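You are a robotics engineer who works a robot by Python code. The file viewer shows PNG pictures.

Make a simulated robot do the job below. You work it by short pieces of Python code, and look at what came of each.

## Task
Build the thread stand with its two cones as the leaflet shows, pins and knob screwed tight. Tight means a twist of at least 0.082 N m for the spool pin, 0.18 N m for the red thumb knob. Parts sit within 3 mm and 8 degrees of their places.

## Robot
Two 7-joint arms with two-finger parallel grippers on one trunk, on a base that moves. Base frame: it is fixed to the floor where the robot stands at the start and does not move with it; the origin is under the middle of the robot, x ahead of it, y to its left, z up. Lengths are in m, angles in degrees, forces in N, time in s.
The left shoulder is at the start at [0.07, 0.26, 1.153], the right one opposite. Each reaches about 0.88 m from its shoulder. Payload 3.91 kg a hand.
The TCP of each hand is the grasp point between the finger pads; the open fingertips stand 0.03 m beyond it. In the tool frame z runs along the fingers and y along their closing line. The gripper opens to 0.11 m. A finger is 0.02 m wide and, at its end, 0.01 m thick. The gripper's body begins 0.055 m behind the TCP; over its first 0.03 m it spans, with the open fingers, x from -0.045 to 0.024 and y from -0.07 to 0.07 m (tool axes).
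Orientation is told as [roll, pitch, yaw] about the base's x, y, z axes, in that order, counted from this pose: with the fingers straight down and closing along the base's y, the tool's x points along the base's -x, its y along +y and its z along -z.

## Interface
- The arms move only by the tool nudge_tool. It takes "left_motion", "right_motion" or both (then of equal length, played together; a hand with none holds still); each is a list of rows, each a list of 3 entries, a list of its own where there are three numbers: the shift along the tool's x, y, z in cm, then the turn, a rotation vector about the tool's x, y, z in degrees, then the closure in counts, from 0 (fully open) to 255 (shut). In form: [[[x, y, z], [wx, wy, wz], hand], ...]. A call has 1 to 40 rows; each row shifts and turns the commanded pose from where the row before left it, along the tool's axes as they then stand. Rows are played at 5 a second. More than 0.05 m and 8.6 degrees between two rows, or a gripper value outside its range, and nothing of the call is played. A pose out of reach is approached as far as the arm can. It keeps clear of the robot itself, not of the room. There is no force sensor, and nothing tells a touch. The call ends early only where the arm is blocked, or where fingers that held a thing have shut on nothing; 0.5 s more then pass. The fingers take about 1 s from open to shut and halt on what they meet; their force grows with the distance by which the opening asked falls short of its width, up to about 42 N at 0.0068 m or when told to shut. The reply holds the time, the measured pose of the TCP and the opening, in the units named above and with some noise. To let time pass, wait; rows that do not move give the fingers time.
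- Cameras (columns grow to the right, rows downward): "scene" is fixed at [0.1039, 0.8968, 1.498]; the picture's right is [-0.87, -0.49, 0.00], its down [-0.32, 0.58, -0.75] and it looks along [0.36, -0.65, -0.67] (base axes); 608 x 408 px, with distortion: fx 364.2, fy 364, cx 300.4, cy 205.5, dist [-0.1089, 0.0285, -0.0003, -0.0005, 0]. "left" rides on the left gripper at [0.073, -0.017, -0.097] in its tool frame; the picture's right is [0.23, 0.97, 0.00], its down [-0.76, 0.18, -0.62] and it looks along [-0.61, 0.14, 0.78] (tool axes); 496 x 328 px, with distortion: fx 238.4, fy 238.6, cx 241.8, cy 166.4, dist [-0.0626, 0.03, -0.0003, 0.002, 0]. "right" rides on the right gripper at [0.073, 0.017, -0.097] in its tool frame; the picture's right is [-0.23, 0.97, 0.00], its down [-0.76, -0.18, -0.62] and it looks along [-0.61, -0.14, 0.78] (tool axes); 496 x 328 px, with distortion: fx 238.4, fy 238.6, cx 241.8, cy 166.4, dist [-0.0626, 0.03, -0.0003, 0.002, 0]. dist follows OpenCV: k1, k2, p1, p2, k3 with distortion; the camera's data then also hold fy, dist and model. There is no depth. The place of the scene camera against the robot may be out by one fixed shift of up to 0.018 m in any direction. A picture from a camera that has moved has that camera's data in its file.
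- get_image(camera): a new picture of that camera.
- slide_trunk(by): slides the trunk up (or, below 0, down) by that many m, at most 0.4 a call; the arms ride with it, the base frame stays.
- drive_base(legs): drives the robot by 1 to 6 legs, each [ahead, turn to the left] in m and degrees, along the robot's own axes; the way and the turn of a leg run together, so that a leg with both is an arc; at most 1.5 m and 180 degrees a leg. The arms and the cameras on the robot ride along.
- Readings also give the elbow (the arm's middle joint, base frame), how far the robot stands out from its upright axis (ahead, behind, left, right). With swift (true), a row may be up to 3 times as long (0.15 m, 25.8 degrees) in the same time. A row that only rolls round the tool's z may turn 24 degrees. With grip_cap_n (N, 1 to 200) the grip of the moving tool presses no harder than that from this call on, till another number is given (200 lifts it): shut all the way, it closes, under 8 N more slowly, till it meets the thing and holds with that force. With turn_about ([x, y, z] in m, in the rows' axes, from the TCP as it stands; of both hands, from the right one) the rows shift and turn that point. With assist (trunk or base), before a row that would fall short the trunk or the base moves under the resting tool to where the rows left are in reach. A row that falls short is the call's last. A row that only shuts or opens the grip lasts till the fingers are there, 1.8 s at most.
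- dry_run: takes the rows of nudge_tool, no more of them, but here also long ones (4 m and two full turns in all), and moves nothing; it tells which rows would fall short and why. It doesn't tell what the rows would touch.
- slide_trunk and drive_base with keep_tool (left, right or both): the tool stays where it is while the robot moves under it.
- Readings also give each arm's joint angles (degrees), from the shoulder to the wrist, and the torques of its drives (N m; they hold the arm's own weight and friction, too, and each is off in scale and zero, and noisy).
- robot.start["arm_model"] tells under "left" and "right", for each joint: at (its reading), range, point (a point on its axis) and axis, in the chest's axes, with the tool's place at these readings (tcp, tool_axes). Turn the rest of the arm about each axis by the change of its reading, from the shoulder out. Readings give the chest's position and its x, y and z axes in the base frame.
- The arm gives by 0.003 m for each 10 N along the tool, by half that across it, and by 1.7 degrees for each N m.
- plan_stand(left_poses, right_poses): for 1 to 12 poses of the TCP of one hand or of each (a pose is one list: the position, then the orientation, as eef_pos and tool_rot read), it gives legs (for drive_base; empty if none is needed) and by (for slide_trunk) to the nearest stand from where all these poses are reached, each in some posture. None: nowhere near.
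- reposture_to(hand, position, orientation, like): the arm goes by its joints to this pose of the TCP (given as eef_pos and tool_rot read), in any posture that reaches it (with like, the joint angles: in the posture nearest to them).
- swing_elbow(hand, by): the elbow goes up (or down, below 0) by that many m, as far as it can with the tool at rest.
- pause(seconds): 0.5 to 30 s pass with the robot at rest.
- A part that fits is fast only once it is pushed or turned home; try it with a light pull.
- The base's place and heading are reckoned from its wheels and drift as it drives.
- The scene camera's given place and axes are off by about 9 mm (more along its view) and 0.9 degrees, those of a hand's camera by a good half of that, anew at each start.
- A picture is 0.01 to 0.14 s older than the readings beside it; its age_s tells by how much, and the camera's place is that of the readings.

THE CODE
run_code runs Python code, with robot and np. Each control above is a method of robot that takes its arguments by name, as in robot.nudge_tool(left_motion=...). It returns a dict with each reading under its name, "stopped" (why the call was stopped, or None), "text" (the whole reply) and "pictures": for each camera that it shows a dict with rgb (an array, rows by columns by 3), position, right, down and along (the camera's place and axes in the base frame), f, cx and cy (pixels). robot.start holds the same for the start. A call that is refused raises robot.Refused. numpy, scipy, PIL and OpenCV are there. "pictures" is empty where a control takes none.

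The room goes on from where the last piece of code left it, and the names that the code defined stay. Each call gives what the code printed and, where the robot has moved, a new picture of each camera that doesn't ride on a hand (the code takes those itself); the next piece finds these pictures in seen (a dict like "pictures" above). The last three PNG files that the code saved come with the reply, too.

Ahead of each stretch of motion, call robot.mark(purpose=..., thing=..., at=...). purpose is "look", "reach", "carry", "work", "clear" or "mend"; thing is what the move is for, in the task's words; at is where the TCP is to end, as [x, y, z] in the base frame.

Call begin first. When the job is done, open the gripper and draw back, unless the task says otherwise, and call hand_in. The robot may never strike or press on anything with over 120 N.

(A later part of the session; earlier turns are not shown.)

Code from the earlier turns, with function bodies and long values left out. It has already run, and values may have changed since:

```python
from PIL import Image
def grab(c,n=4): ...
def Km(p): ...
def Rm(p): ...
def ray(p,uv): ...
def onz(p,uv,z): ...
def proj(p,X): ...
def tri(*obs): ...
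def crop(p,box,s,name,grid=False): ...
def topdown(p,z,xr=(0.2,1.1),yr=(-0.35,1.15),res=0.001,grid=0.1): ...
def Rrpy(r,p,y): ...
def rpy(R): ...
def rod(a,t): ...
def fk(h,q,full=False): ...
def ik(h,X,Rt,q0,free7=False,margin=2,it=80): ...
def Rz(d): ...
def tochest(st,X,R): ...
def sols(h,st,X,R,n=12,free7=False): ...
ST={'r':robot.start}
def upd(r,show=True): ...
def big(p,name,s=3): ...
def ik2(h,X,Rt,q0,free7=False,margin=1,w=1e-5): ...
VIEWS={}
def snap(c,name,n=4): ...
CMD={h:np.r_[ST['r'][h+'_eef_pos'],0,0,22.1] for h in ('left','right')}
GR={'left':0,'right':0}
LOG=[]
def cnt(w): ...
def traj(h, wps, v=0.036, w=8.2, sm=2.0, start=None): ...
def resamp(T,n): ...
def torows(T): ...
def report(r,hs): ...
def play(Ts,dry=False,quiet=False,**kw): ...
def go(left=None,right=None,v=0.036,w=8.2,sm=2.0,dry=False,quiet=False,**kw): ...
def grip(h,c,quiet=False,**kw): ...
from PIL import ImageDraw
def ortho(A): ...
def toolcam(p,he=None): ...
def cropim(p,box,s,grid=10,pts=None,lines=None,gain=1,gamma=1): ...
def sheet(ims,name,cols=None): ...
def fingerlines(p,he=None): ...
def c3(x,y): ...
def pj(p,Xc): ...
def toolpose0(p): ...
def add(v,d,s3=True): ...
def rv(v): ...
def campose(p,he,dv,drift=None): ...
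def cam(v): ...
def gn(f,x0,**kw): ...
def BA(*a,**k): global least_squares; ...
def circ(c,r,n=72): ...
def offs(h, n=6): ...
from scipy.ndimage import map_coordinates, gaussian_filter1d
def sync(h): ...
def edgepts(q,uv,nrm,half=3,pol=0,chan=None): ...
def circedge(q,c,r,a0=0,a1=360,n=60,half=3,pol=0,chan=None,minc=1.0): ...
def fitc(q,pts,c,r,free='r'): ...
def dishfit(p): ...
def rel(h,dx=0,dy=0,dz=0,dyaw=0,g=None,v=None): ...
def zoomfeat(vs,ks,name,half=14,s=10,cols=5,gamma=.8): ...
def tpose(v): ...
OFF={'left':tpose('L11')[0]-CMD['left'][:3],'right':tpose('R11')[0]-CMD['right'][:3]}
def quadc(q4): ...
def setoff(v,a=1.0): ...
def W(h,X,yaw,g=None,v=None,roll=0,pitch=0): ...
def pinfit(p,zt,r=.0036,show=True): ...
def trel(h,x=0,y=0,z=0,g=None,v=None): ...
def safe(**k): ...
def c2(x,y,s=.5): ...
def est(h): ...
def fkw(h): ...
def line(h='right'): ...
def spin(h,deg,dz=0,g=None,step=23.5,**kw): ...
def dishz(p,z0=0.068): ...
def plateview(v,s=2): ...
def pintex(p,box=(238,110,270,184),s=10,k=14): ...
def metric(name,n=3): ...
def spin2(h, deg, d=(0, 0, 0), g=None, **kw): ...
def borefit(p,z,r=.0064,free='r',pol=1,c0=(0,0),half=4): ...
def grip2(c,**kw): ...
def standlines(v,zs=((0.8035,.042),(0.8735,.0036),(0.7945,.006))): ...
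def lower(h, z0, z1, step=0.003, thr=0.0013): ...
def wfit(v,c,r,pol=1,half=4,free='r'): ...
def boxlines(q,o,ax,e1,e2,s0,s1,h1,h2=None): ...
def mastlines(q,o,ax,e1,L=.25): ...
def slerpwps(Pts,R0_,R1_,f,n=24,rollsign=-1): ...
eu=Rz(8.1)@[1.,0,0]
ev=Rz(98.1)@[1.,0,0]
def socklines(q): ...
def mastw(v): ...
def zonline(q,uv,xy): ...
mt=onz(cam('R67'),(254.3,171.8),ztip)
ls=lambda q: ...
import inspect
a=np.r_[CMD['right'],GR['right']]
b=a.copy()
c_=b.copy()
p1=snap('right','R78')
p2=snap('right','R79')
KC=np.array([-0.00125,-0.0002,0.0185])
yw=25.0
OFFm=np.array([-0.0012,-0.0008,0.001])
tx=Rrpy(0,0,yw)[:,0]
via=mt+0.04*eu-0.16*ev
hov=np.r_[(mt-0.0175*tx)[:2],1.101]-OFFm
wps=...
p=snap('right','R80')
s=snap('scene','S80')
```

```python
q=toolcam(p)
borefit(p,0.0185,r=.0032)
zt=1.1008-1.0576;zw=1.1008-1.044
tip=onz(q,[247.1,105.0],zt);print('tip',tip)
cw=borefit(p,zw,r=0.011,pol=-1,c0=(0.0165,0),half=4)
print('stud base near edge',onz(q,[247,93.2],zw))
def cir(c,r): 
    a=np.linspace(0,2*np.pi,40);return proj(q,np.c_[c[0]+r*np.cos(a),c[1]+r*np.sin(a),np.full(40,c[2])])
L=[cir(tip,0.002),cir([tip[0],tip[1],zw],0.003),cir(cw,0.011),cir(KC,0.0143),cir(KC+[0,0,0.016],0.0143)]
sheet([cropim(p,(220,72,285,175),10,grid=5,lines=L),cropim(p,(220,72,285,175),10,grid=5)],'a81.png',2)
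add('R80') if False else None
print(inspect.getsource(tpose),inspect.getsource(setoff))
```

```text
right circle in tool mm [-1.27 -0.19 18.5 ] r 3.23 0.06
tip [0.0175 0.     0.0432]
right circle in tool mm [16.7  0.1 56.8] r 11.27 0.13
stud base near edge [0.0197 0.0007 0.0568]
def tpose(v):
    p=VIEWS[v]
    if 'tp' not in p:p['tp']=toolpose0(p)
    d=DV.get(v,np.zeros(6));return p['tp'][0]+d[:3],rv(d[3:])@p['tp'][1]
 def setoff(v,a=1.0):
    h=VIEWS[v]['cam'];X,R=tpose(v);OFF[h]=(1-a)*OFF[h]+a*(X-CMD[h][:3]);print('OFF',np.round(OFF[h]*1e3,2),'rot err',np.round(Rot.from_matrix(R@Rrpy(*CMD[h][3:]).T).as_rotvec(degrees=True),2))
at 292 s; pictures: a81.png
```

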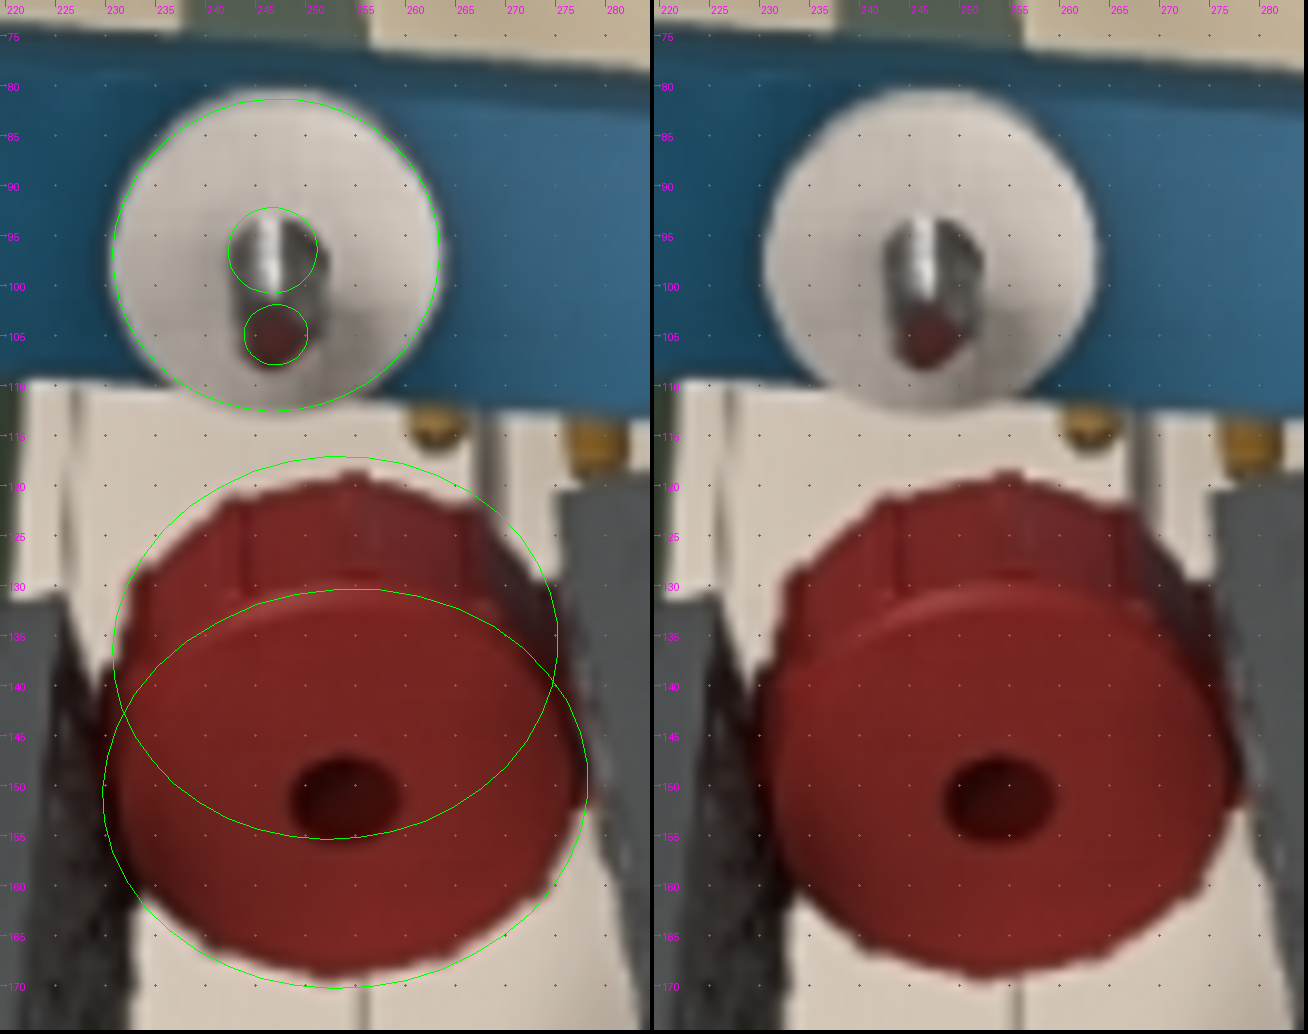

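```python
ze=1.1008-1.0405
e1=onz(q,[125.5,86],ze);e2=onz(q,[364,103.5],ze);print(e1,e2,(e1+e2)/2,np.linalg.norm(e1-e2))
E0=[borefit(p,ze,r=0.0035,pol=1,c0=e[:2],half=3) for e in (e1,e2)]
print((E0[0]+E0[1])/2,np.linalg.norm(E0[0]-E0[1]))
r=go(right=[list(np.array(trel('right',0.0183,0.0003,0.0055)[:6])+[0,0,0,0,0,-1])],v=0.012,dry=True)
go(right=[list(np.array(trel('right',0.0183,0.0003,0.0055)[:6])+[0,0,0,0,0,-1])],v=0.012)
line()
p2=snap('right','R81')
def rect(p,z,xr=(-0.03,0.045),yr=(-0.1,0.1),res=0.00017):
    q=toolcam(p);xs=np.arange(xr[1],xr[0],-res);ys=np.arange(yr[0],yr[1],res)
    X,Y=np.meshgrid(xs,ys,indexing='ij');uv=proj(q,np.c_[X.ravel(),Y.ravel(),np.full(X.size,z)])
    a=np.stack([map_coordinates(p['rgbf'][...,k],[uv[:,1],uv[:,0]],order=3) for k in range(3)],-1).reshape(*X.shape,3)
    im=Image.fromarray(np.clip(a,0,255).astype(np.uint8));d=ImageDraw.Draw(im)
    for x in np.arange(-0.03,0.0451,0.01):
        for y in np.arange(-0.1,0.101,0.01):
            u,v=(y-yr[0])/res,(xr[1]-x)/res;d.line([u-2,v,u+2,v],fill=(255,0,255));d.line([u,v-2,u,v+2],fill=(255,0,255))
        d.text((2,(xr[1]-x)/res),'%d'%round(x*1e3),fill=(255,0,255))
    return im
sheet([rect(p,ze),rect(p2,ze-0.0055)],'a82.png',1)
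```

```text
[ 0.0422 -0.0786  0.0603] [-0.0066  0.0795  0.0603] [0.0178 0.0005 0.0603] 0.16547427905267512
right circle in tool mm [ 41.52 -78.76  60.3 ] r 2.81 0.01
right circle in tool mm [-6.93 79.47 60.3 ] r 2.77 0.07
[0.0173 0.0004 0.0603] 0.16548607747871968
4 rows: every row is in reach
t 292.6 stopped None
right cmd [ 0.4988  0.33    1.0945  0.     -0.     24.    ] err mm [-1.  -0.4  0.3] deg [-0.  -0.2  0.1] w 0.0285 
   q [133.8, 2.5, -105.7, 106.2, -63.6, 37.9, -165.4] tau [18.73, 5.86, 7.38, -5.05, 0.32, 0.05, -0.07] chest z 1.1523
t 292.6 cmd z 1.0945 yaw 24.0 est [0.4977 0.3291 1.0952] dev mm [ 0.1 -0.1 -0.3] fk dev [-2.8 -1.5  1. ] rot [-0.1, -0.2, 24.1] w 0.0285 q7 -165.4 tau [18.73, 5.86, 7.38, -5.05, 0.32, 0.05, -0.07]
at 293 s; pictures: scene, a82.png
```

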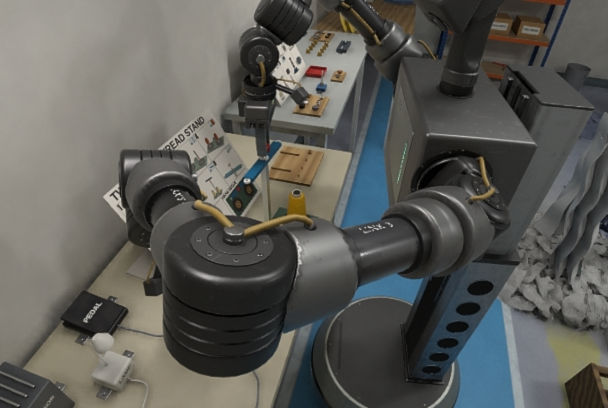

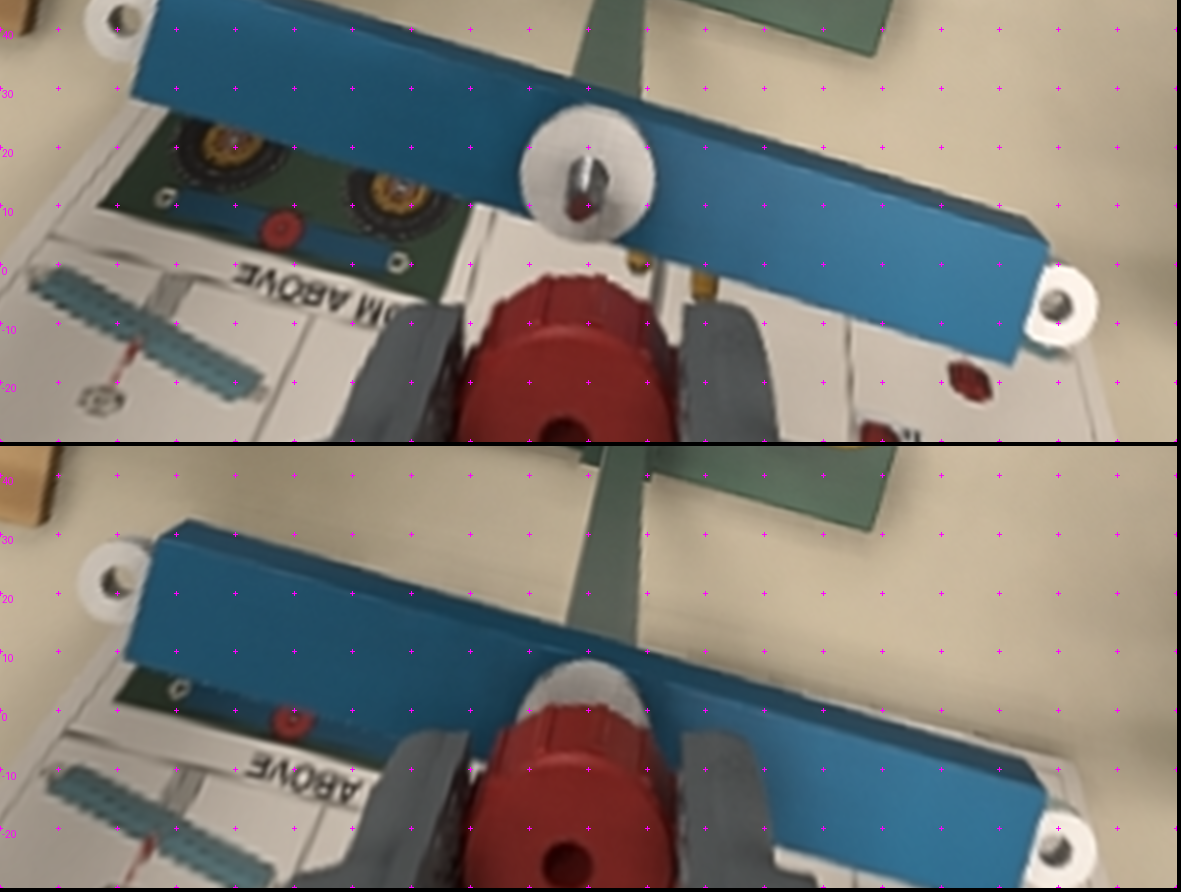

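```python
def eyes(p,ze,yaw=None,c=(-0.001,0)):
    yaw=p['rot'][2] if yaw is None else yaw
    a=np.radians(yaw-8.3);d=0.0827*np.array([np.sin(a),-np.cos(a)])
    E=[borefit(p,ze,r=0.0029,pol=1,c0=np.array(c)+s*d,half=3) for s in (1,-1)]
    L=np.linalg.norm(E[0]-E[1]);o=toolcam(p)['position'];k=0.165486/L
    m=o+((E[0]+E[1])/2-o)*k
    print('eyelet mid',np.round((E[0]+E[1])/2*1e3,2),'scaled',np.round(m*1e3,2),'TCP z by eyelets %.4f'%(1.0405+m[2]),'arm angle in tool %.2f'%np.degrees(np.arctan2(E[0][0]-E[1][0],E[1][1]-E[0][1])));return m
m0=eyes(p,ze,c=(0.0173,0.0004));m1=eyes(p2,ze-0.0055)
print('stud now',np.round((np.array([0.017,0.0001])+(m1-m0)[:2])*1e3,2))
```

```text
right circle in tool mm [ 41.51 -78.76  60.3 ] r 2.81 0.01
right circle in tool mm [-6.93 79.48 60.3 ] r 2.77 0.07
eyelet mid [17.29  0.36 60.3 ] scaled [17.29  0.36 60.3 ] TCP z by eyelets 1.1008 arm angle in tool 17.02
right circle in tool mm [ 21.81 -80.01  54.8 ] r 2.83 0.06
right circle in tool mm [-23.82  79.36  54.8 ] r 2.73 0.01
eyelet mid [-1.01 -0.32 54.8 ] scaled [-0.87 -0.31 54.54] TCP z by eyelets 1.0950 arm angle in tool 15.98
stud now [-1.16 -0.56]
at 293 s; pictures: none, as the robot has not moved
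```

```python
go(right=[trel('right',0,-0.0003,0.007)],v=0.004,sm=0.5,quiet=True);line()
p3=snap('right','R82');m=eyes(p3,0.0475);borefit(p3,0.0185,r=.0032)
if m[2]<0.0484:
    go(right=[rel('right',dz=-0.003)],v=0.003,sm=0.5,quiet=True);line()
    p3=snap('right','R83');m=eyes(p3,0.0445);borefit(p3,0.0185,r=.0032)
sheet([cropim(p3,(60,20,440,200),3,grid=20)],'a83.png',1)
```

```text
t 293.6 cmd z 1.0875 yaw 24.0 est [0.4964 0.3288 1.0879] dev mm [-1.3 -0.1 -0.6] fk dev [-3.3 -1.4  1. ] rot [-0.2, -0.2, 24.1] w 0.0285 q7 -164.9 tau [18.52, 5.55, 7.77, -4.67, 0.32, -0.15, 0.06]
right circle in tool mm [ 22.06 -79.42  47.5 ] r 2.82 0.02
right circle in tool mm [-23.65  79.45  47.5 ] r 2.70 0.01
eyelet mid [-0.8   0.02 47.5 ] scaled [-0.88  0.01 47.65] TCP z by eyelets 1.0882 arm angle in tool 16.05
right circle in tool mm [-1.27 -0.19 18.5 ] r 3.24 0.06
t 294.2 cmd z 1.0845 yaw 24.0 est [0.4968 0.3294 1.0839] dev mm [-0.9  0.4 -1.6] fk dev [-3.4 -1.4  0.9] rot [-0.2, -0.2, 24.1] w 0.0285 q7 -164.8 tau [19.01, 5.06, 7.33, -4.82, 0.3, -0.15, 0.03]
right circle in tool mm [ 22.1  -79.58  44.5 ] r 2.81 0.05
right circle in tool mm [-23.68  79.27  44.5 ] r 2.69 0.07
eyelet mid [-0.79 -0.16 44.5 ] scaled [-0.88 -0.17 44.65] TCP z by eyelets 1.0851 arm angle in tool 16.08
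right circle in tool mm [-1.26 -0.2  18.5 ] r 3.23 0.04
at 294 s; pictures: scene, a83.png
```

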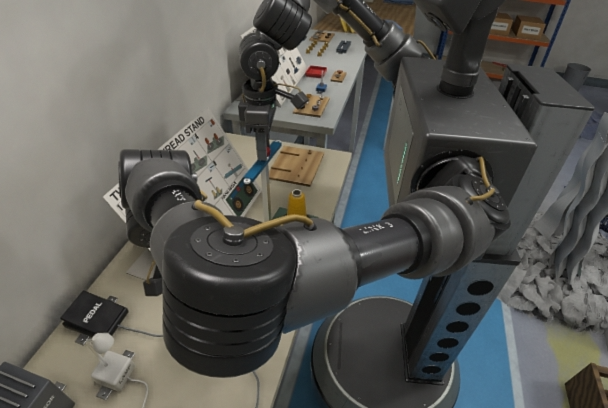

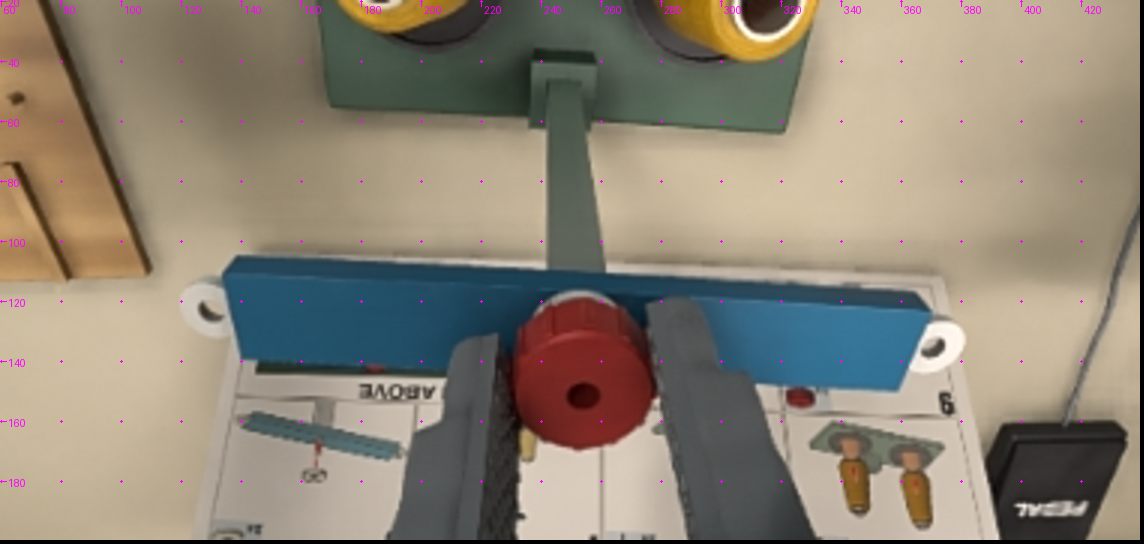

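```python
import io,contextlib
def chk(name,ze=None,show=True):
    p=snap('right',name);ze=ST['r']['right_eef_pos'][2]-1.0405
    with contextlib.redirect_stdout(io.StringIO()):
        m=eyes(p,ze);k=borefit(p,0.0185,r=.0032)
    print(name,'eyelet mid',np.round(m*1e3,2),'TCP z %.4f'%(1.0405+m[2]),'lag %.2f'%((1.0405+m[2]-CMD['right'][2]-0.0006)*1e3),'knob',np.round(k[:2]*1e3,2))
    return p,1.0405+m[2]-CMD['right'][2]-0.0006
for i in range(3):
    go(right=[rel('right',dz=-0.0025)],v=0.003,sm=0.5,quiet=True);line()
    p3,lag=chk('R84_%d'%i)
    if lag>0.0006:break
sheet([cropim(p3,(110,90,390,180),4,grid=20)],'a84.png',1)
```

```text
t 294.9 cmd z 1.0820 yaw 24.0 est [0.4968 0.3287 1.0831] dev mm [-1.  -0.2  0.1] fk dev [-3.2 -0.7  0.9] rot [-0.1, -0.2, 24.1] w 0.0285 q7 -164.7 tau [19.14, 4.53, 7.07, -5.11, 0.24, -0.07, -0.02]
R84_0 eyelet mid [-0.54  0.33 42.78] TCP z 1.0833 lag 0.68 knob [-1.27 -0.2 ]
at 295 s; pictures: scene, a84.png
```

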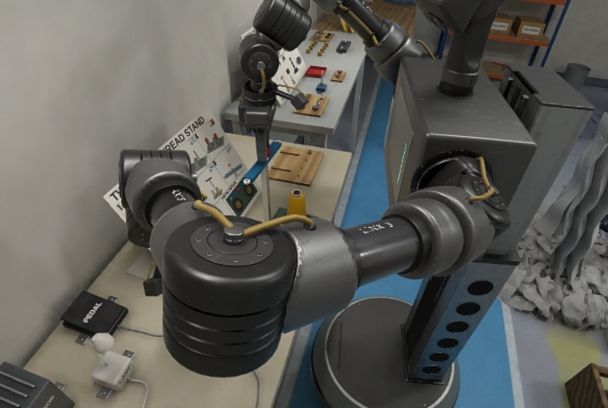

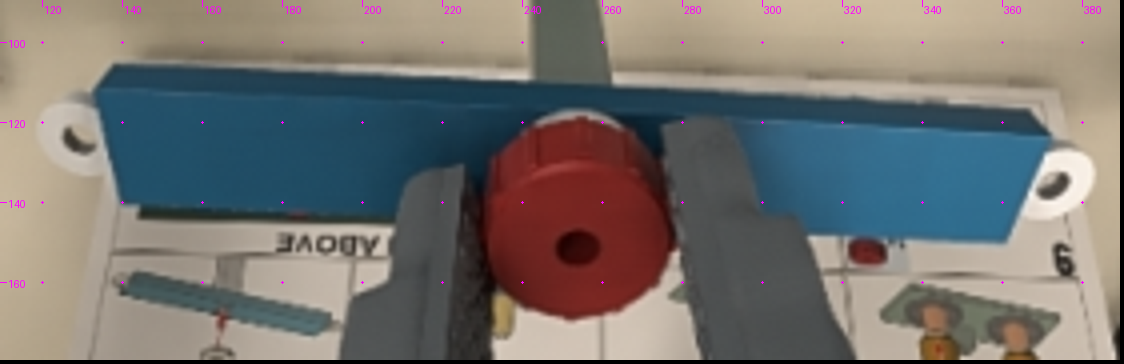

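```python
for i in range(2):
    go(right=[rel('right',dz=-0.0025)],v=0.003,sm=0.5,quiet=True);line()
    p3,lag=chk('R85_%d'%i)
    if lag>0.0012:break
sheet([cropim(p3,(110,90,390,180),4,grid=20)],'a85.png',1)
```

```text
t 295.5 cmd z 1.0795 yaw 24.0 est [0.4977 0.3285 1.0811] dev mm [-0.1 -0.5  0.6] fk dev [-2.8 -1.2  2.5] rot [-0.2, -0.2, 24.1] w 0.0285 q7 -164.6 tau [17.2, 5.3, 6.67, -3.9, 0.3, -0.1, 0.01]
R85_0 eyelet mid [-0.52  0.14 40.92] TCP z 1.0814 lag 1.32 knob [-1.27 -0.2 ]
at 296 s; pictures: scene, a85.png
```

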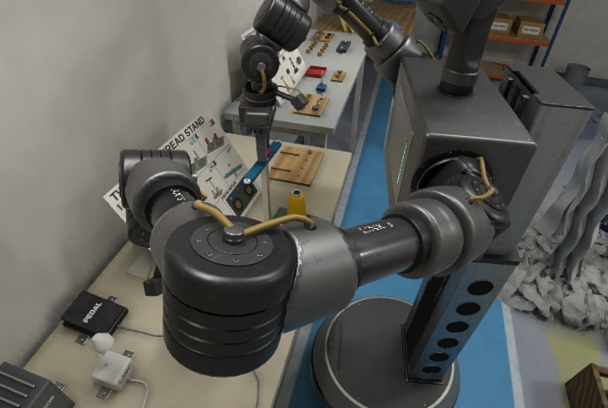

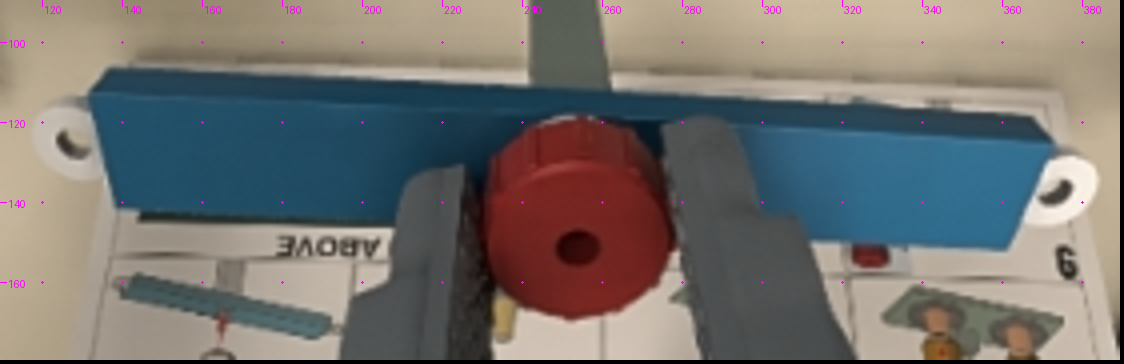

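```python
rows=[[[0,0,0],[0,0,23.5],255]]*14
print(robot.dry_run(right_motion=rows)['text'])
robot.mark(purpose='work',thing='red thumb knob',at=[float(mt[0]),float(mt[1]),1.078])
spin('right',329,grip_cap_n=14);line()
p=snap('right','R86');s=snap('scene','S86');l=snap('left','L86')
borefit(p,0.0185,r=.0032)
sheet([cropim(p,(0,0,496,260),2,grid=50),cropim(s,(200,90,330,230),4,grid=10)],'a86.png',1)
```

```text
every row is in reach
t 298.7 cmd z 1.0795 yaw -305.0 est [0.4973 0.3295 1.08  ] dev mm [-0.4  0.6 -0.5] fk dev [-2.6 -1.3  1.6] rot [-0.1, 0.0, 55.2] w 0.0292 q7 162.1 tau [19.49, 4.61, 8.05, -4.36, 0.16, -0.11, 0.02]
right circle in tool mm [-1.2  -0.19 18.5 ] r 3.27 0.01
at 299 s; pictures: scene, a86.png
```

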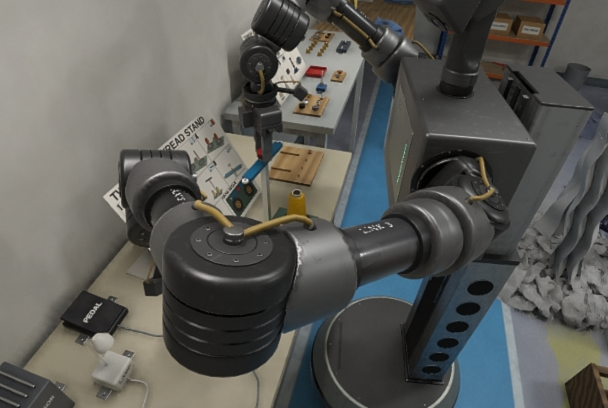

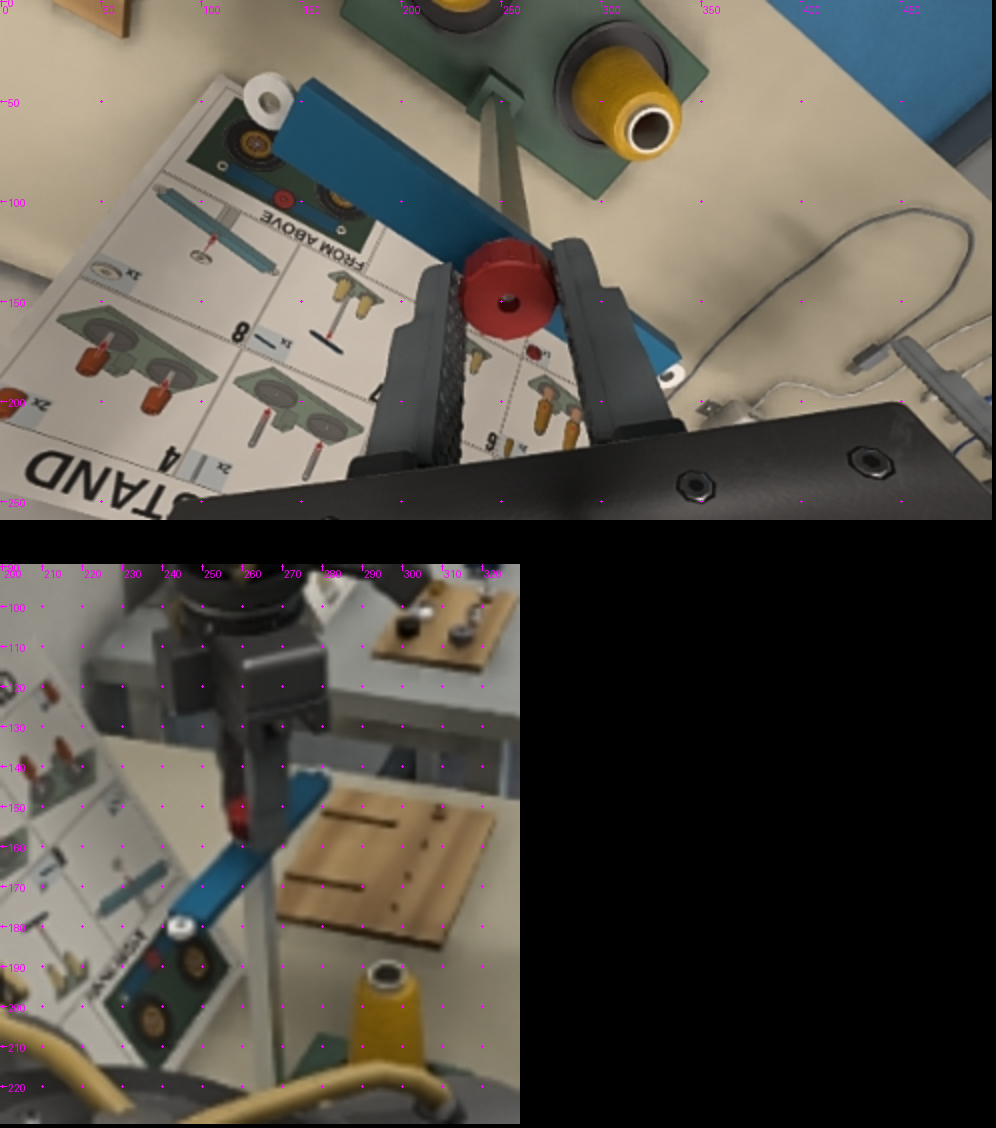

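```python
def rewind(deg=330,dz=0,cap=14):
    h='right';a=np.r_[CMD[h],GR[h]];b=a.copy();b[6]=cnt(0.040)
    c=b.copy();c[5]+=deg
    if dz:
        b2=b.copy();b2[2]+=dz;b2[5]+=8;c[2]+=dz;n=int(np.ceil((deg-8)/23.8));T=np.r_[[a,b],np.linspace(b2,c,n+1)]
    else:
        n=int(np.ceil(deg/23.8));T=np.r_[[a],np.linspace(b,c,n+1)]
    return play({h:T},quiet=True)
rewind(330);line()
pa,lag=chk('R87')
grip('right',255,quiet=True,grip_cap_n=14);line()
pb,lag=chk('R88')
sheet([cropim(pa,(110,90,390,180),4,grid=20),cropim(pb,(110,90,390,180),4,grid=20)],'a87.png',1)
```

```text
t 302.4 cmd z 1.0795 yaw 25.0 est [0.4969 0.3299 1.0805] dev mm [-0.8  0.9 -0. ] fk dev [-2.3 -0.8  1.4] rot [-0.1, 0.2, 25.1] w 0.04 q7 -156.6 tau [16.28, 6.8, 4.59, -5.94, 0.19, 0.01, 0.05]
R87 eyelet mid [-0.07  0.28 37.21] TCP z 1.0777 lag -2.39 knob [-1.42 -0.98]
t 303.8 cmd z 1.0795 yaw 25.0 est [0.4976 0.3298 1.0802] dev mm [-0.1  0.8 -0.3] fk dev [-3.4 -1.   1.2] rot [-0.2, 0.3, 25.1] w 0.029 q7 -156.6 tau [16.69, 6.8, 4.5, -5.85, 0.23, -0.06, -0.03]
R88 eyelet mid [-1.54  0.32 39.08] TCP z 1.0796 lag -0.52 knob [-1.39 -0.14]
at 304 s; pictures: scene, a87.png
```

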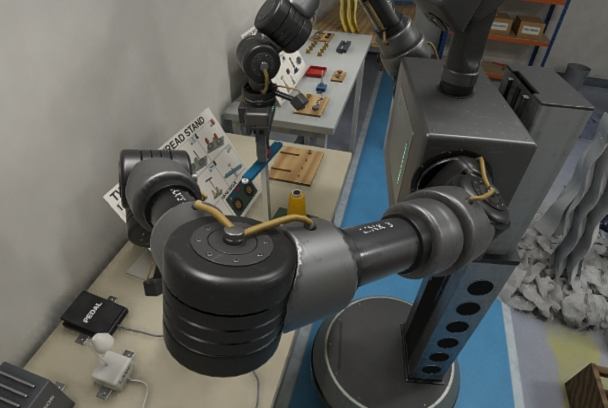

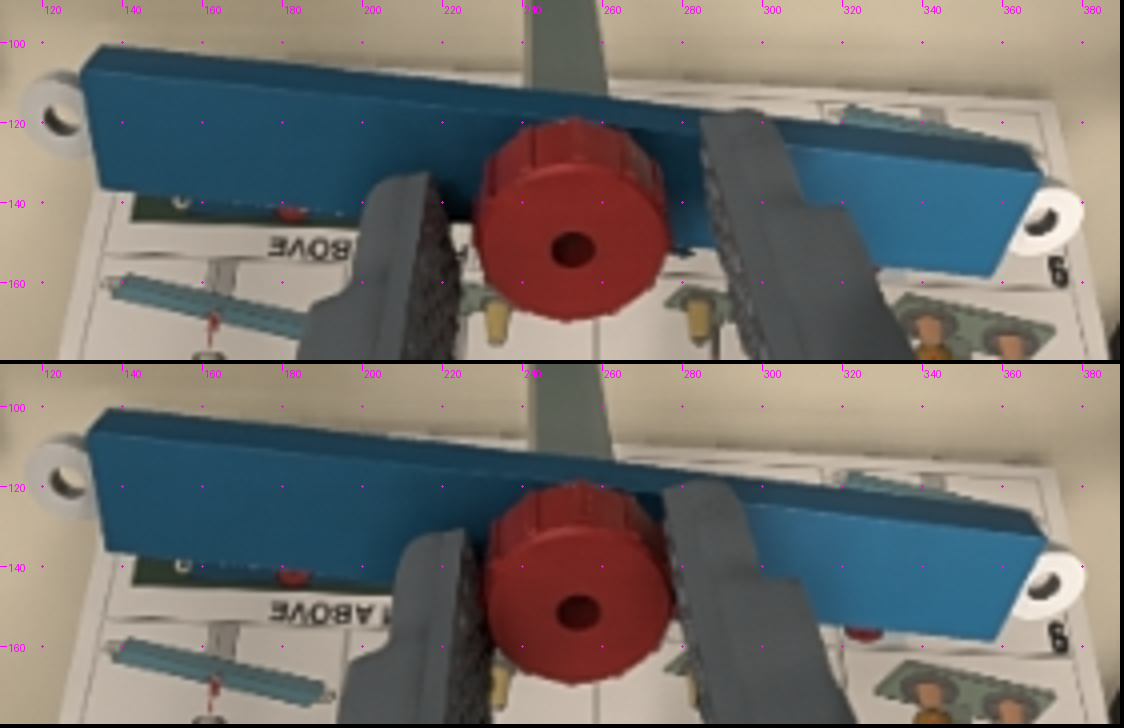

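```python
m=eyes(pb,0.0395,yaw=28)
m=eyes(pa,0.0395,yaw=28)
l=snap('left','L88');s=snap('scene','S88')
sheet([cropim(VIEWS['L76'],(160,90,260,220),5,grid=10),cropim(l,(160,90,260,220),5,grid=10)],'a88.png',2)
sheet([cropim(VIEWS['R85_0'],(100,0,400,180),3,grid=20),cropim(pb,(100,0,400,180),3,grid=20)],'b88.png',1)
print(ST['r']['right_joint angles'])
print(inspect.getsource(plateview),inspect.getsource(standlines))
```

```text
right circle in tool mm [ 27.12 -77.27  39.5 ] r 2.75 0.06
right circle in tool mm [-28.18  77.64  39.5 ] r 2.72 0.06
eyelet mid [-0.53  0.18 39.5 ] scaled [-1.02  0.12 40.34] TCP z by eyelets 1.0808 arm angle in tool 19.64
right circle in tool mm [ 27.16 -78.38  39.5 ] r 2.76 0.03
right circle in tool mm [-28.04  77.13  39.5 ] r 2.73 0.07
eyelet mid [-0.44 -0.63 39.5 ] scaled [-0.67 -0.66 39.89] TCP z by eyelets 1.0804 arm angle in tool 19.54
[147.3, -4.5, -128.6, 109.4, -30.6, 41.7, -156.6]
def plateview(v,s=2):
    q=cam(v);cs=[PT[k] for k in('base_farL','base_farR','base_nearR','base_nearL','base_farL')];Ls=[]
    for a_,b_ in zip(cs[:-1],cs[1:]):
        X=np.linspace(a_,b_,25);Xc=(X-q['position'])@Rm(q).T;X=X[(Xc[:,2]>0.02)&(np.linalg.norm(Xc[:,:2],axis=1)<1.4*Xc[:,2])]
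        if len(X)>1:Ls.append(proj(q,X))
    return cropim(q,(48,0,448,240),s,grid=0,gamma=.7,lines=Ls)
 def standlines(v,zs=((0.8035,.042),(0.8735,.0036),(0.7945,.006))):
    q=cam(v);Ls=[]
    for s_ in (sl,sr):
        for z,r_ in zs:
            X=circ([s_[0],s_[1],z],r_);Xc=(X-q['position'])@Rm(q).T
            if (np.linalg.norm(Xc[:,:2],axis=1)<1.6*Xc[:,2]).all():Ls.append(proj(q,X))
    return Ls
at 304 s; pictures: a88.png, b88.png
```

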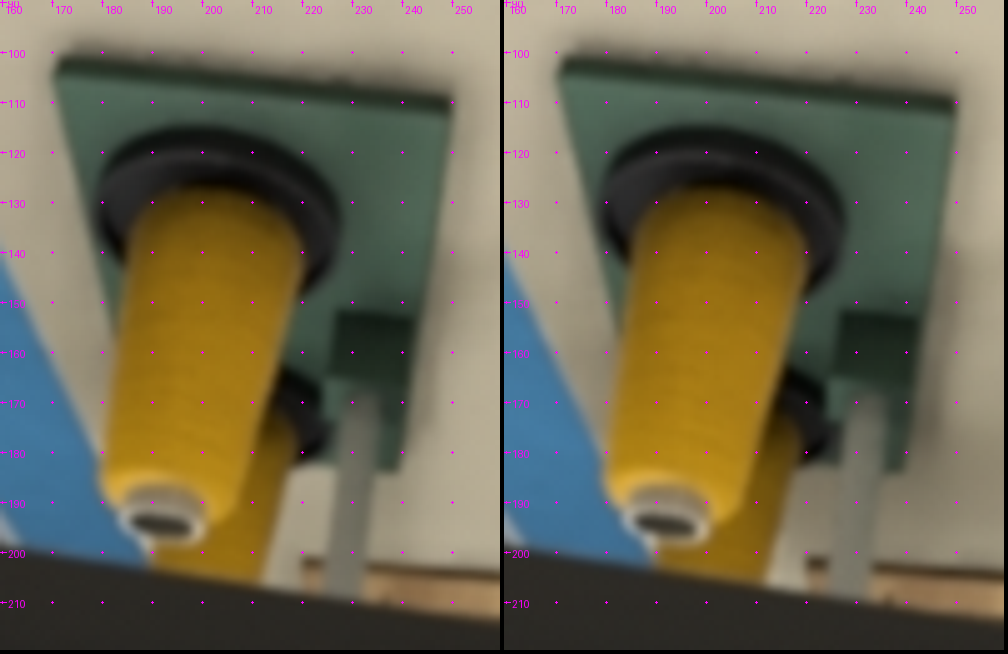

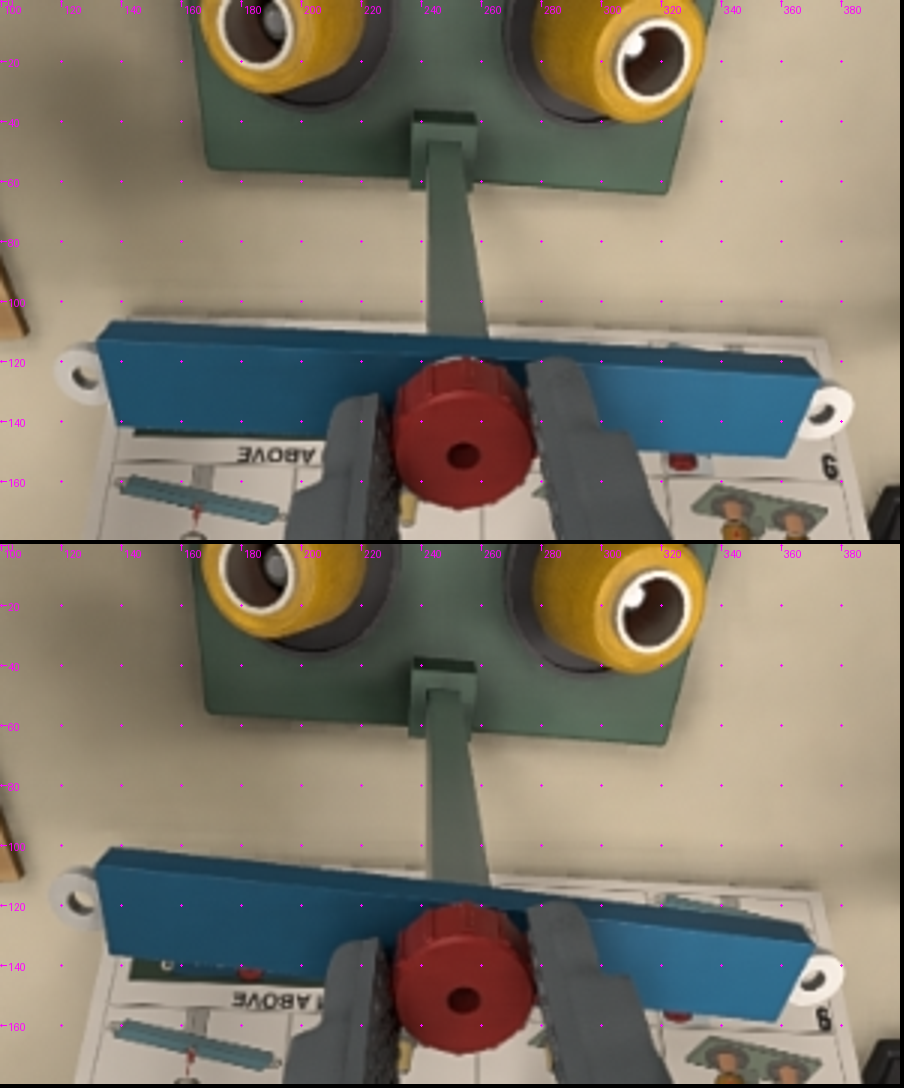

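```python
def eyes2(p,ze=None,ay=5.5,show=True):
    ze=p['tcp'][2]-1.0405 if ze is None else ze
    a=np.radians(p['rot'][2]-ay);d=0.0827*np.array([np.sin(a),-np.cos(a)]);c=np.array([-0.001,0])
    with contextlib.redirect_stdout(io.StringIO()):
        E=[borefit(p,ze,r=0.0029,pol=1,c0=c+s*d,half=3) for s in (1,-1)]
        E=[borefit(p,ze,r=0.0028,pol=1,c0=e[:2],half=2) for e in E]
        k=borefit(p,0.0185,r=.0032)
    L=np.linalg.norm(E[0]-E[1]);o=toolcam(p)['position'];m=o+((E[0]+E[1])/2-o)*0.165486/L
    ang=np.degrees(np.arctan2(E[0][0]-E[1][0],E[1][1]-E[0][1]))
    print('eyelet mid',np.round(m*1e3,2),'TCP z %.4f'%(1.0405+m[2]),'arm yaw %.1f'%(p['rot'][2]-ang),'knob',np.round(k[:2]*1e3,2));return m
print(robot.dry_run(right_motion=[[[0,0,0],[0,0,23.5],255]]*14)['text'])
spin2('right',329,(0,0,-0.0009),grip_cap_n=14);line()
p=snap('right','R89');s=snap('scene','S89');l=snap('left','L89')
borefit(p,0.0185,r=.0032)
sheet([cropim(VIEWS['R86'],(100,0,400,210),3,grid=20),cropim(p,(100,0,400,210),3,grid=20)],'a89.png',1)
```

```text
every row is in reach
t 307.3 cmd z 1.0786 yaw -304.0 est [0.4962 0.3289 1.0793] dev mm [-1.6 -0.  -0.3] fk dev [-3.2 -0.9  2. ] rot [-0.3, 0.0, 55.6] w 0.0291 q7 162.1 tau [18.78, 5.0, 7.72, -4.15, 0.19, -0.14, 0.02]
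right circle in tool mm [-1.45 -0.16 18.5 ] r 3.27 0.01
at 307 s; pictures: scene, a89.png
```

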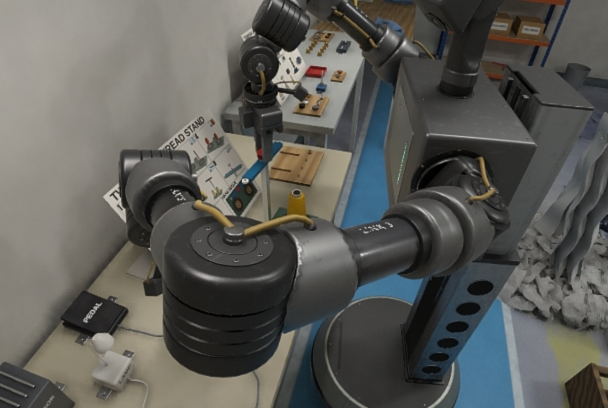

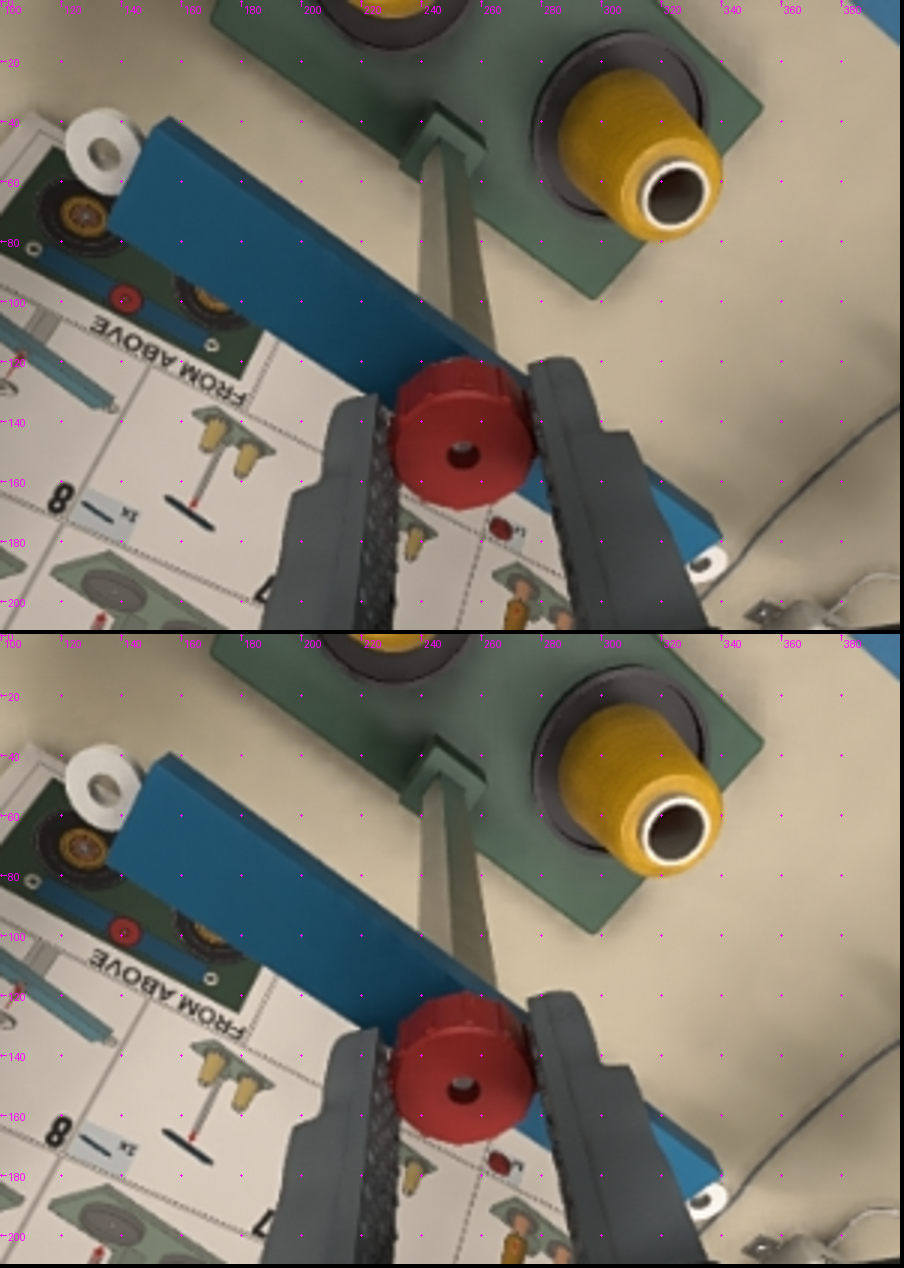

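```python
import cv2
def basechk(name=None):
    l=snap('left',name or 'Ltmp');out=[]
    g0=VIEWS['L76']['rgbf'].mean(2).astype(np.float32);g1=l['rgbf'].mean(2).astype(np.float32)
    for (u,v) in ((171,103),(249,111)):
        T=g0[v-7:v+8,u-7:u+8];S=g1[v-17:v+18,u-17:u+18]
        T=cv2.resize(T,None,fx=5,fy=5,interpolation=cv2.INTER_CUBIC);S=cv2.resize(S,None,fx=5,fy=5,interpolation=cv2.INTER_CUBIC)
        m=cv2.matchTemplate(S,T,cv2.TM_CCOEFF_NORMED);j=np.unravel_index(m.argmax(),m.shape);out.append([(j[1]-50)/5,(j[0]-50)/5,round(float(m.max()),3)])
    print('base corner shifts px',out);return np.abs(np.array(out)[:,:2]).max()
def ribphase(p):
    with contextlib.redirect_stdout(io.StringIO()): k=borefit(p,0.0185,r=.0032)
    q=toolcam(p);th=np.radians(np.arange(-45,60,1.0));red=p['rgbf'][...,0];acc=0
    for z in np.arange(0.003,0.012,0.001):
        uv=proj(q,np.c_[k[0]+0.0142*np.cos(th),k[1]+0.0142*np.sin(th),np.full(len(th),0.0185+z)]);acc=acc+map_coordinates(red,[uv[:,1],uv[:,0]],order=3)
    a=acc-gaussian_filter1d(acc,8);z=((a**2)*np.exp(12j*th)).sum();return np.degrees(np.angle(z))/12
print([round(ribphase(VIEWS[v]),1) for v in ('R80','R85_0','R86','R88','R89')])
TOT=658
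rewind(330);grip('right',255,quiet=True,grip_cap_n=4);line()
p=snap('right','R90');eyes2(p);print('rib',ribphase(p));basechk()
ims=[cropim(p,(215,105,295,180),5,grid=0)]
if ST['r']['right_gripper_width']<0.031:
    for i in range(3):
        (spin2('right',110,(0,0,-0.0009)) if i==0 else spin('right',110));TOT+=110;line()
        p=snap('right','R91_%d'%i);rp=ribphase(p);print('total',TOT,'rib',rp);b=basechk();ims.append(cropim(p,(215,105,295,180),5,grid=0))
        if b>0.9 or ST['r']['right_joint torques'][6]>0.11: break
sheet(ims,'a91.png',2)
```

```text
[np.float64(-10.7), np.float64(-10.4), np.float64(-2.3), np.float64(-10.4), np.float64(-2.3)]
t 312.3 cmd z 1.0786 yaw 26.0 est [0.4977 0.3289 1.0792] dev mm [ 0.  -0.  -0.4] fk dev [-2.7 -1.8  1.1] rot [0.0, -0.3, 26.0] w 0.0283 q7 -157.3 tau [16.06, 7.59, 4.04, -5.47, 0.2, -0.03, -0.01]
eyelet mid [-1.32 -0.07 39.04] TCP z 1.0795 arm yaw 5.7 knob [-2.08 -0.21]
rib -7.123971112673117
base corner shifts px [[np.float64(0.2), np.float64(0.0), 1.0], [np.float64(0.2), np.float64(0.0), 0.999]]
t 313.8 cmd z 1.0777 yaw -84.0 est [0.4978 0.3293 1.0791] dev mm [0.  0.3 0.4] fk dev [-3.2 -1.8  2.1] rot [0.0, -0.1, -84.0] w 0.0283 q7 -52.2 tau [17.63, 5.53, 6.0, -5.12, 0.18, 0.01, 0.05]
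total 768 rib -14.297875154661766
base corner shifts px [[np.float64(0.0), np.float64(0.0), 1.0], [np.float64(0.0), np.float64(0.2), 0.999]]
t 315.3 cmd z 1.0777 yaw -194.0 est [0.4972 0.3288 1.0797] dev mm [-0.6 -0.2  1. ] fk dev [-3.  -1.3  1.7] rot [0.2, 0.2, 165.8] w 0.0284 q7 54.0 tau [18.97, 4.6, 7.21, -5.03, 0.28, -0.04, -0.01]
total 878 rib -11.190167010744226
base corner shifts px [[np.float64(0.0), np.float64(0.0), 1.0], [np.float64(0.0), np.float64(0.0), 0.999]]
t 316.7 cmd z 1.0777 yaw -304.0 est [0.4959 0.3294 1.079 ] dev mm [-1.9  0.4  0.3] fk dev [-3.4 -1.   1.9] rot [-0.3, 0.2, 55.6] w 0.0283 q7 162.3 tau [19.24, 4.77, 7.96, -4.26, 0.27, -0.11, -0.02]
total 988 rib -6.855826735171925
base corner shifts px [[np.float64(-0.2), np.float64(0.0), 1.0], [np.float64(0.0), np.float64(0.0), 1.0]]
at 317 s; pictures: scene, a91.png
```

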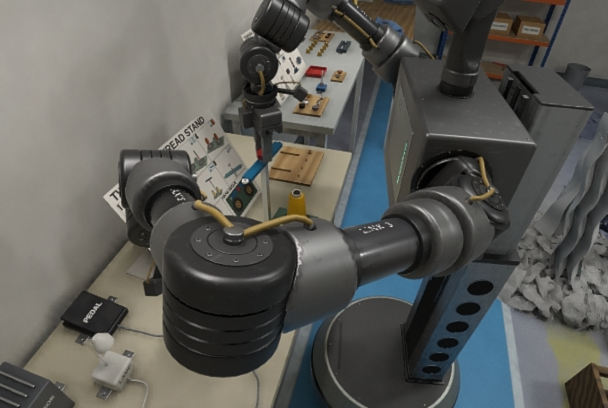

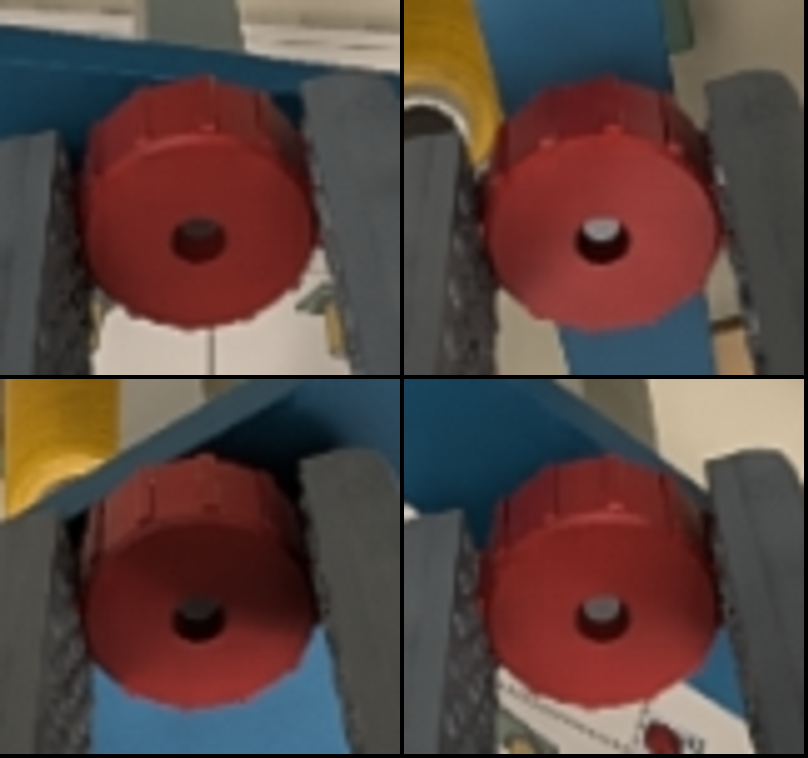

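```python
def ribtip(p):
    # angle (tool frame) of the rib bumps on the knob's near lower outline
    with contextlib.redirect_stdout(io.StringIO()): k=borefit(p,0.0185,r=.0032)
    q=toolcam(p);a=p['rgbf'];red=(a[...,0]-a[...,1]*0.5-a[...,2]*0.5)/(a.sum(2)+15);th=np.radians(np.arange(-30,60,1.0));rs=np.arange(0.0125,0.0165,0.0001);o=[]
    for t in th:
        uv=proj(q,np.c_[k[0]+rs*np.cos(t),k[1]+rs*np.sin(t),np.full(len(rs),0.0315)]);v=map_coordinates(red,[uv[:,1],uv[:,0]],order=3);v=(v-v[-1])/(v[0]-v[-1]+1e-9);o.append(v.sum())
    o=np.array(o);o=o-np.polyval(np.polyfit(th,o,2),th);z=(o*np.exp(12j*th)).sum();return round(float(np.degrees(np.angle(z))/12),1)
print([ribtip(VIEWS[v]) for v in ('R80','R85_0','R86','R88','R89','R90','R91_0','R91_1','R91_2')])
rewind(330,dz=0.0003);grip('right',255,quiet=True,grip_cap_n=4);line()
p=snap('right','R92');eyes2(p);r0=ribtip(p);print('rib',r0);basechk();w0=ST['r']['right_gripper_width']
ims=[cropim(p,(215,105,295,180),5,grid=0)]
if w0<0.031:
    for i in range(3):
        (spin2('right',110,(0,0,-0.0009)) if i==0 else spin('right',110));TOT+=110;line()
        p=snap('right','R93_%d'%i);rp=ribtip(p);print('total',TOT,'rib',rp);b=basechk();ims.append(cropim(p,(215,105,295,180),5,grid=0))
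        if b>0.9 or ST['r']['right_joint torques'][6]>0.10 or abs(ST['r']['right_gripper_width']-w0)>0.00035: break
sheet(ims,'a93.png',2)
```

```text
[14.9, 13.7, 15.0, 13.9, -14.1, 14.3, 13.3, 13.9, -12.9]
t 321.8 cmd z 1.0780 yaw 26.0 est [0.4971 0.3292 1.0789] dev mm [-0.6  0.3 -0.1] fk dev [-2.8 -1.9  0.7] rot [0.1, -0.1, 26.1] w 0.0287 q7 -156.7 tau [16.3, 7.87, 4.17, -5.37, 0.22, -0.07, -0.01]
eyelet mid [-1.22 -0.08 38.26] TCP z 1.0788 arm yaw 6.1 knob [-1.91 -0.16]
rib -13.7
base corner shifts px [[np.float64(0.0), np.float64(0.0), 1.0], [np.float64(0.0), np.float64(0.0), 1.0]]
t 323.6 cmd z 1.0771 yaw -84.0 est [0.4974 0.3297 1.0774] dev mm [-0.3  0.7 -0.7] fk dev [-2.9 -0.8  1. ] rot [0.0, -0.2, -84.1] w 0.0283 q7 -51.8 tau [18.5, 5.69, 5.96, -5.15, 0.39, -0.02, -0.06]
total 1098 rib 9.8
base corner shifts px [[np.float64(0.0), np.float64(0.0), 1.0], [np.float64(0.0), np.float64(0.0), 0.999]]
at 324 s; pictures: scene, a93.png
```

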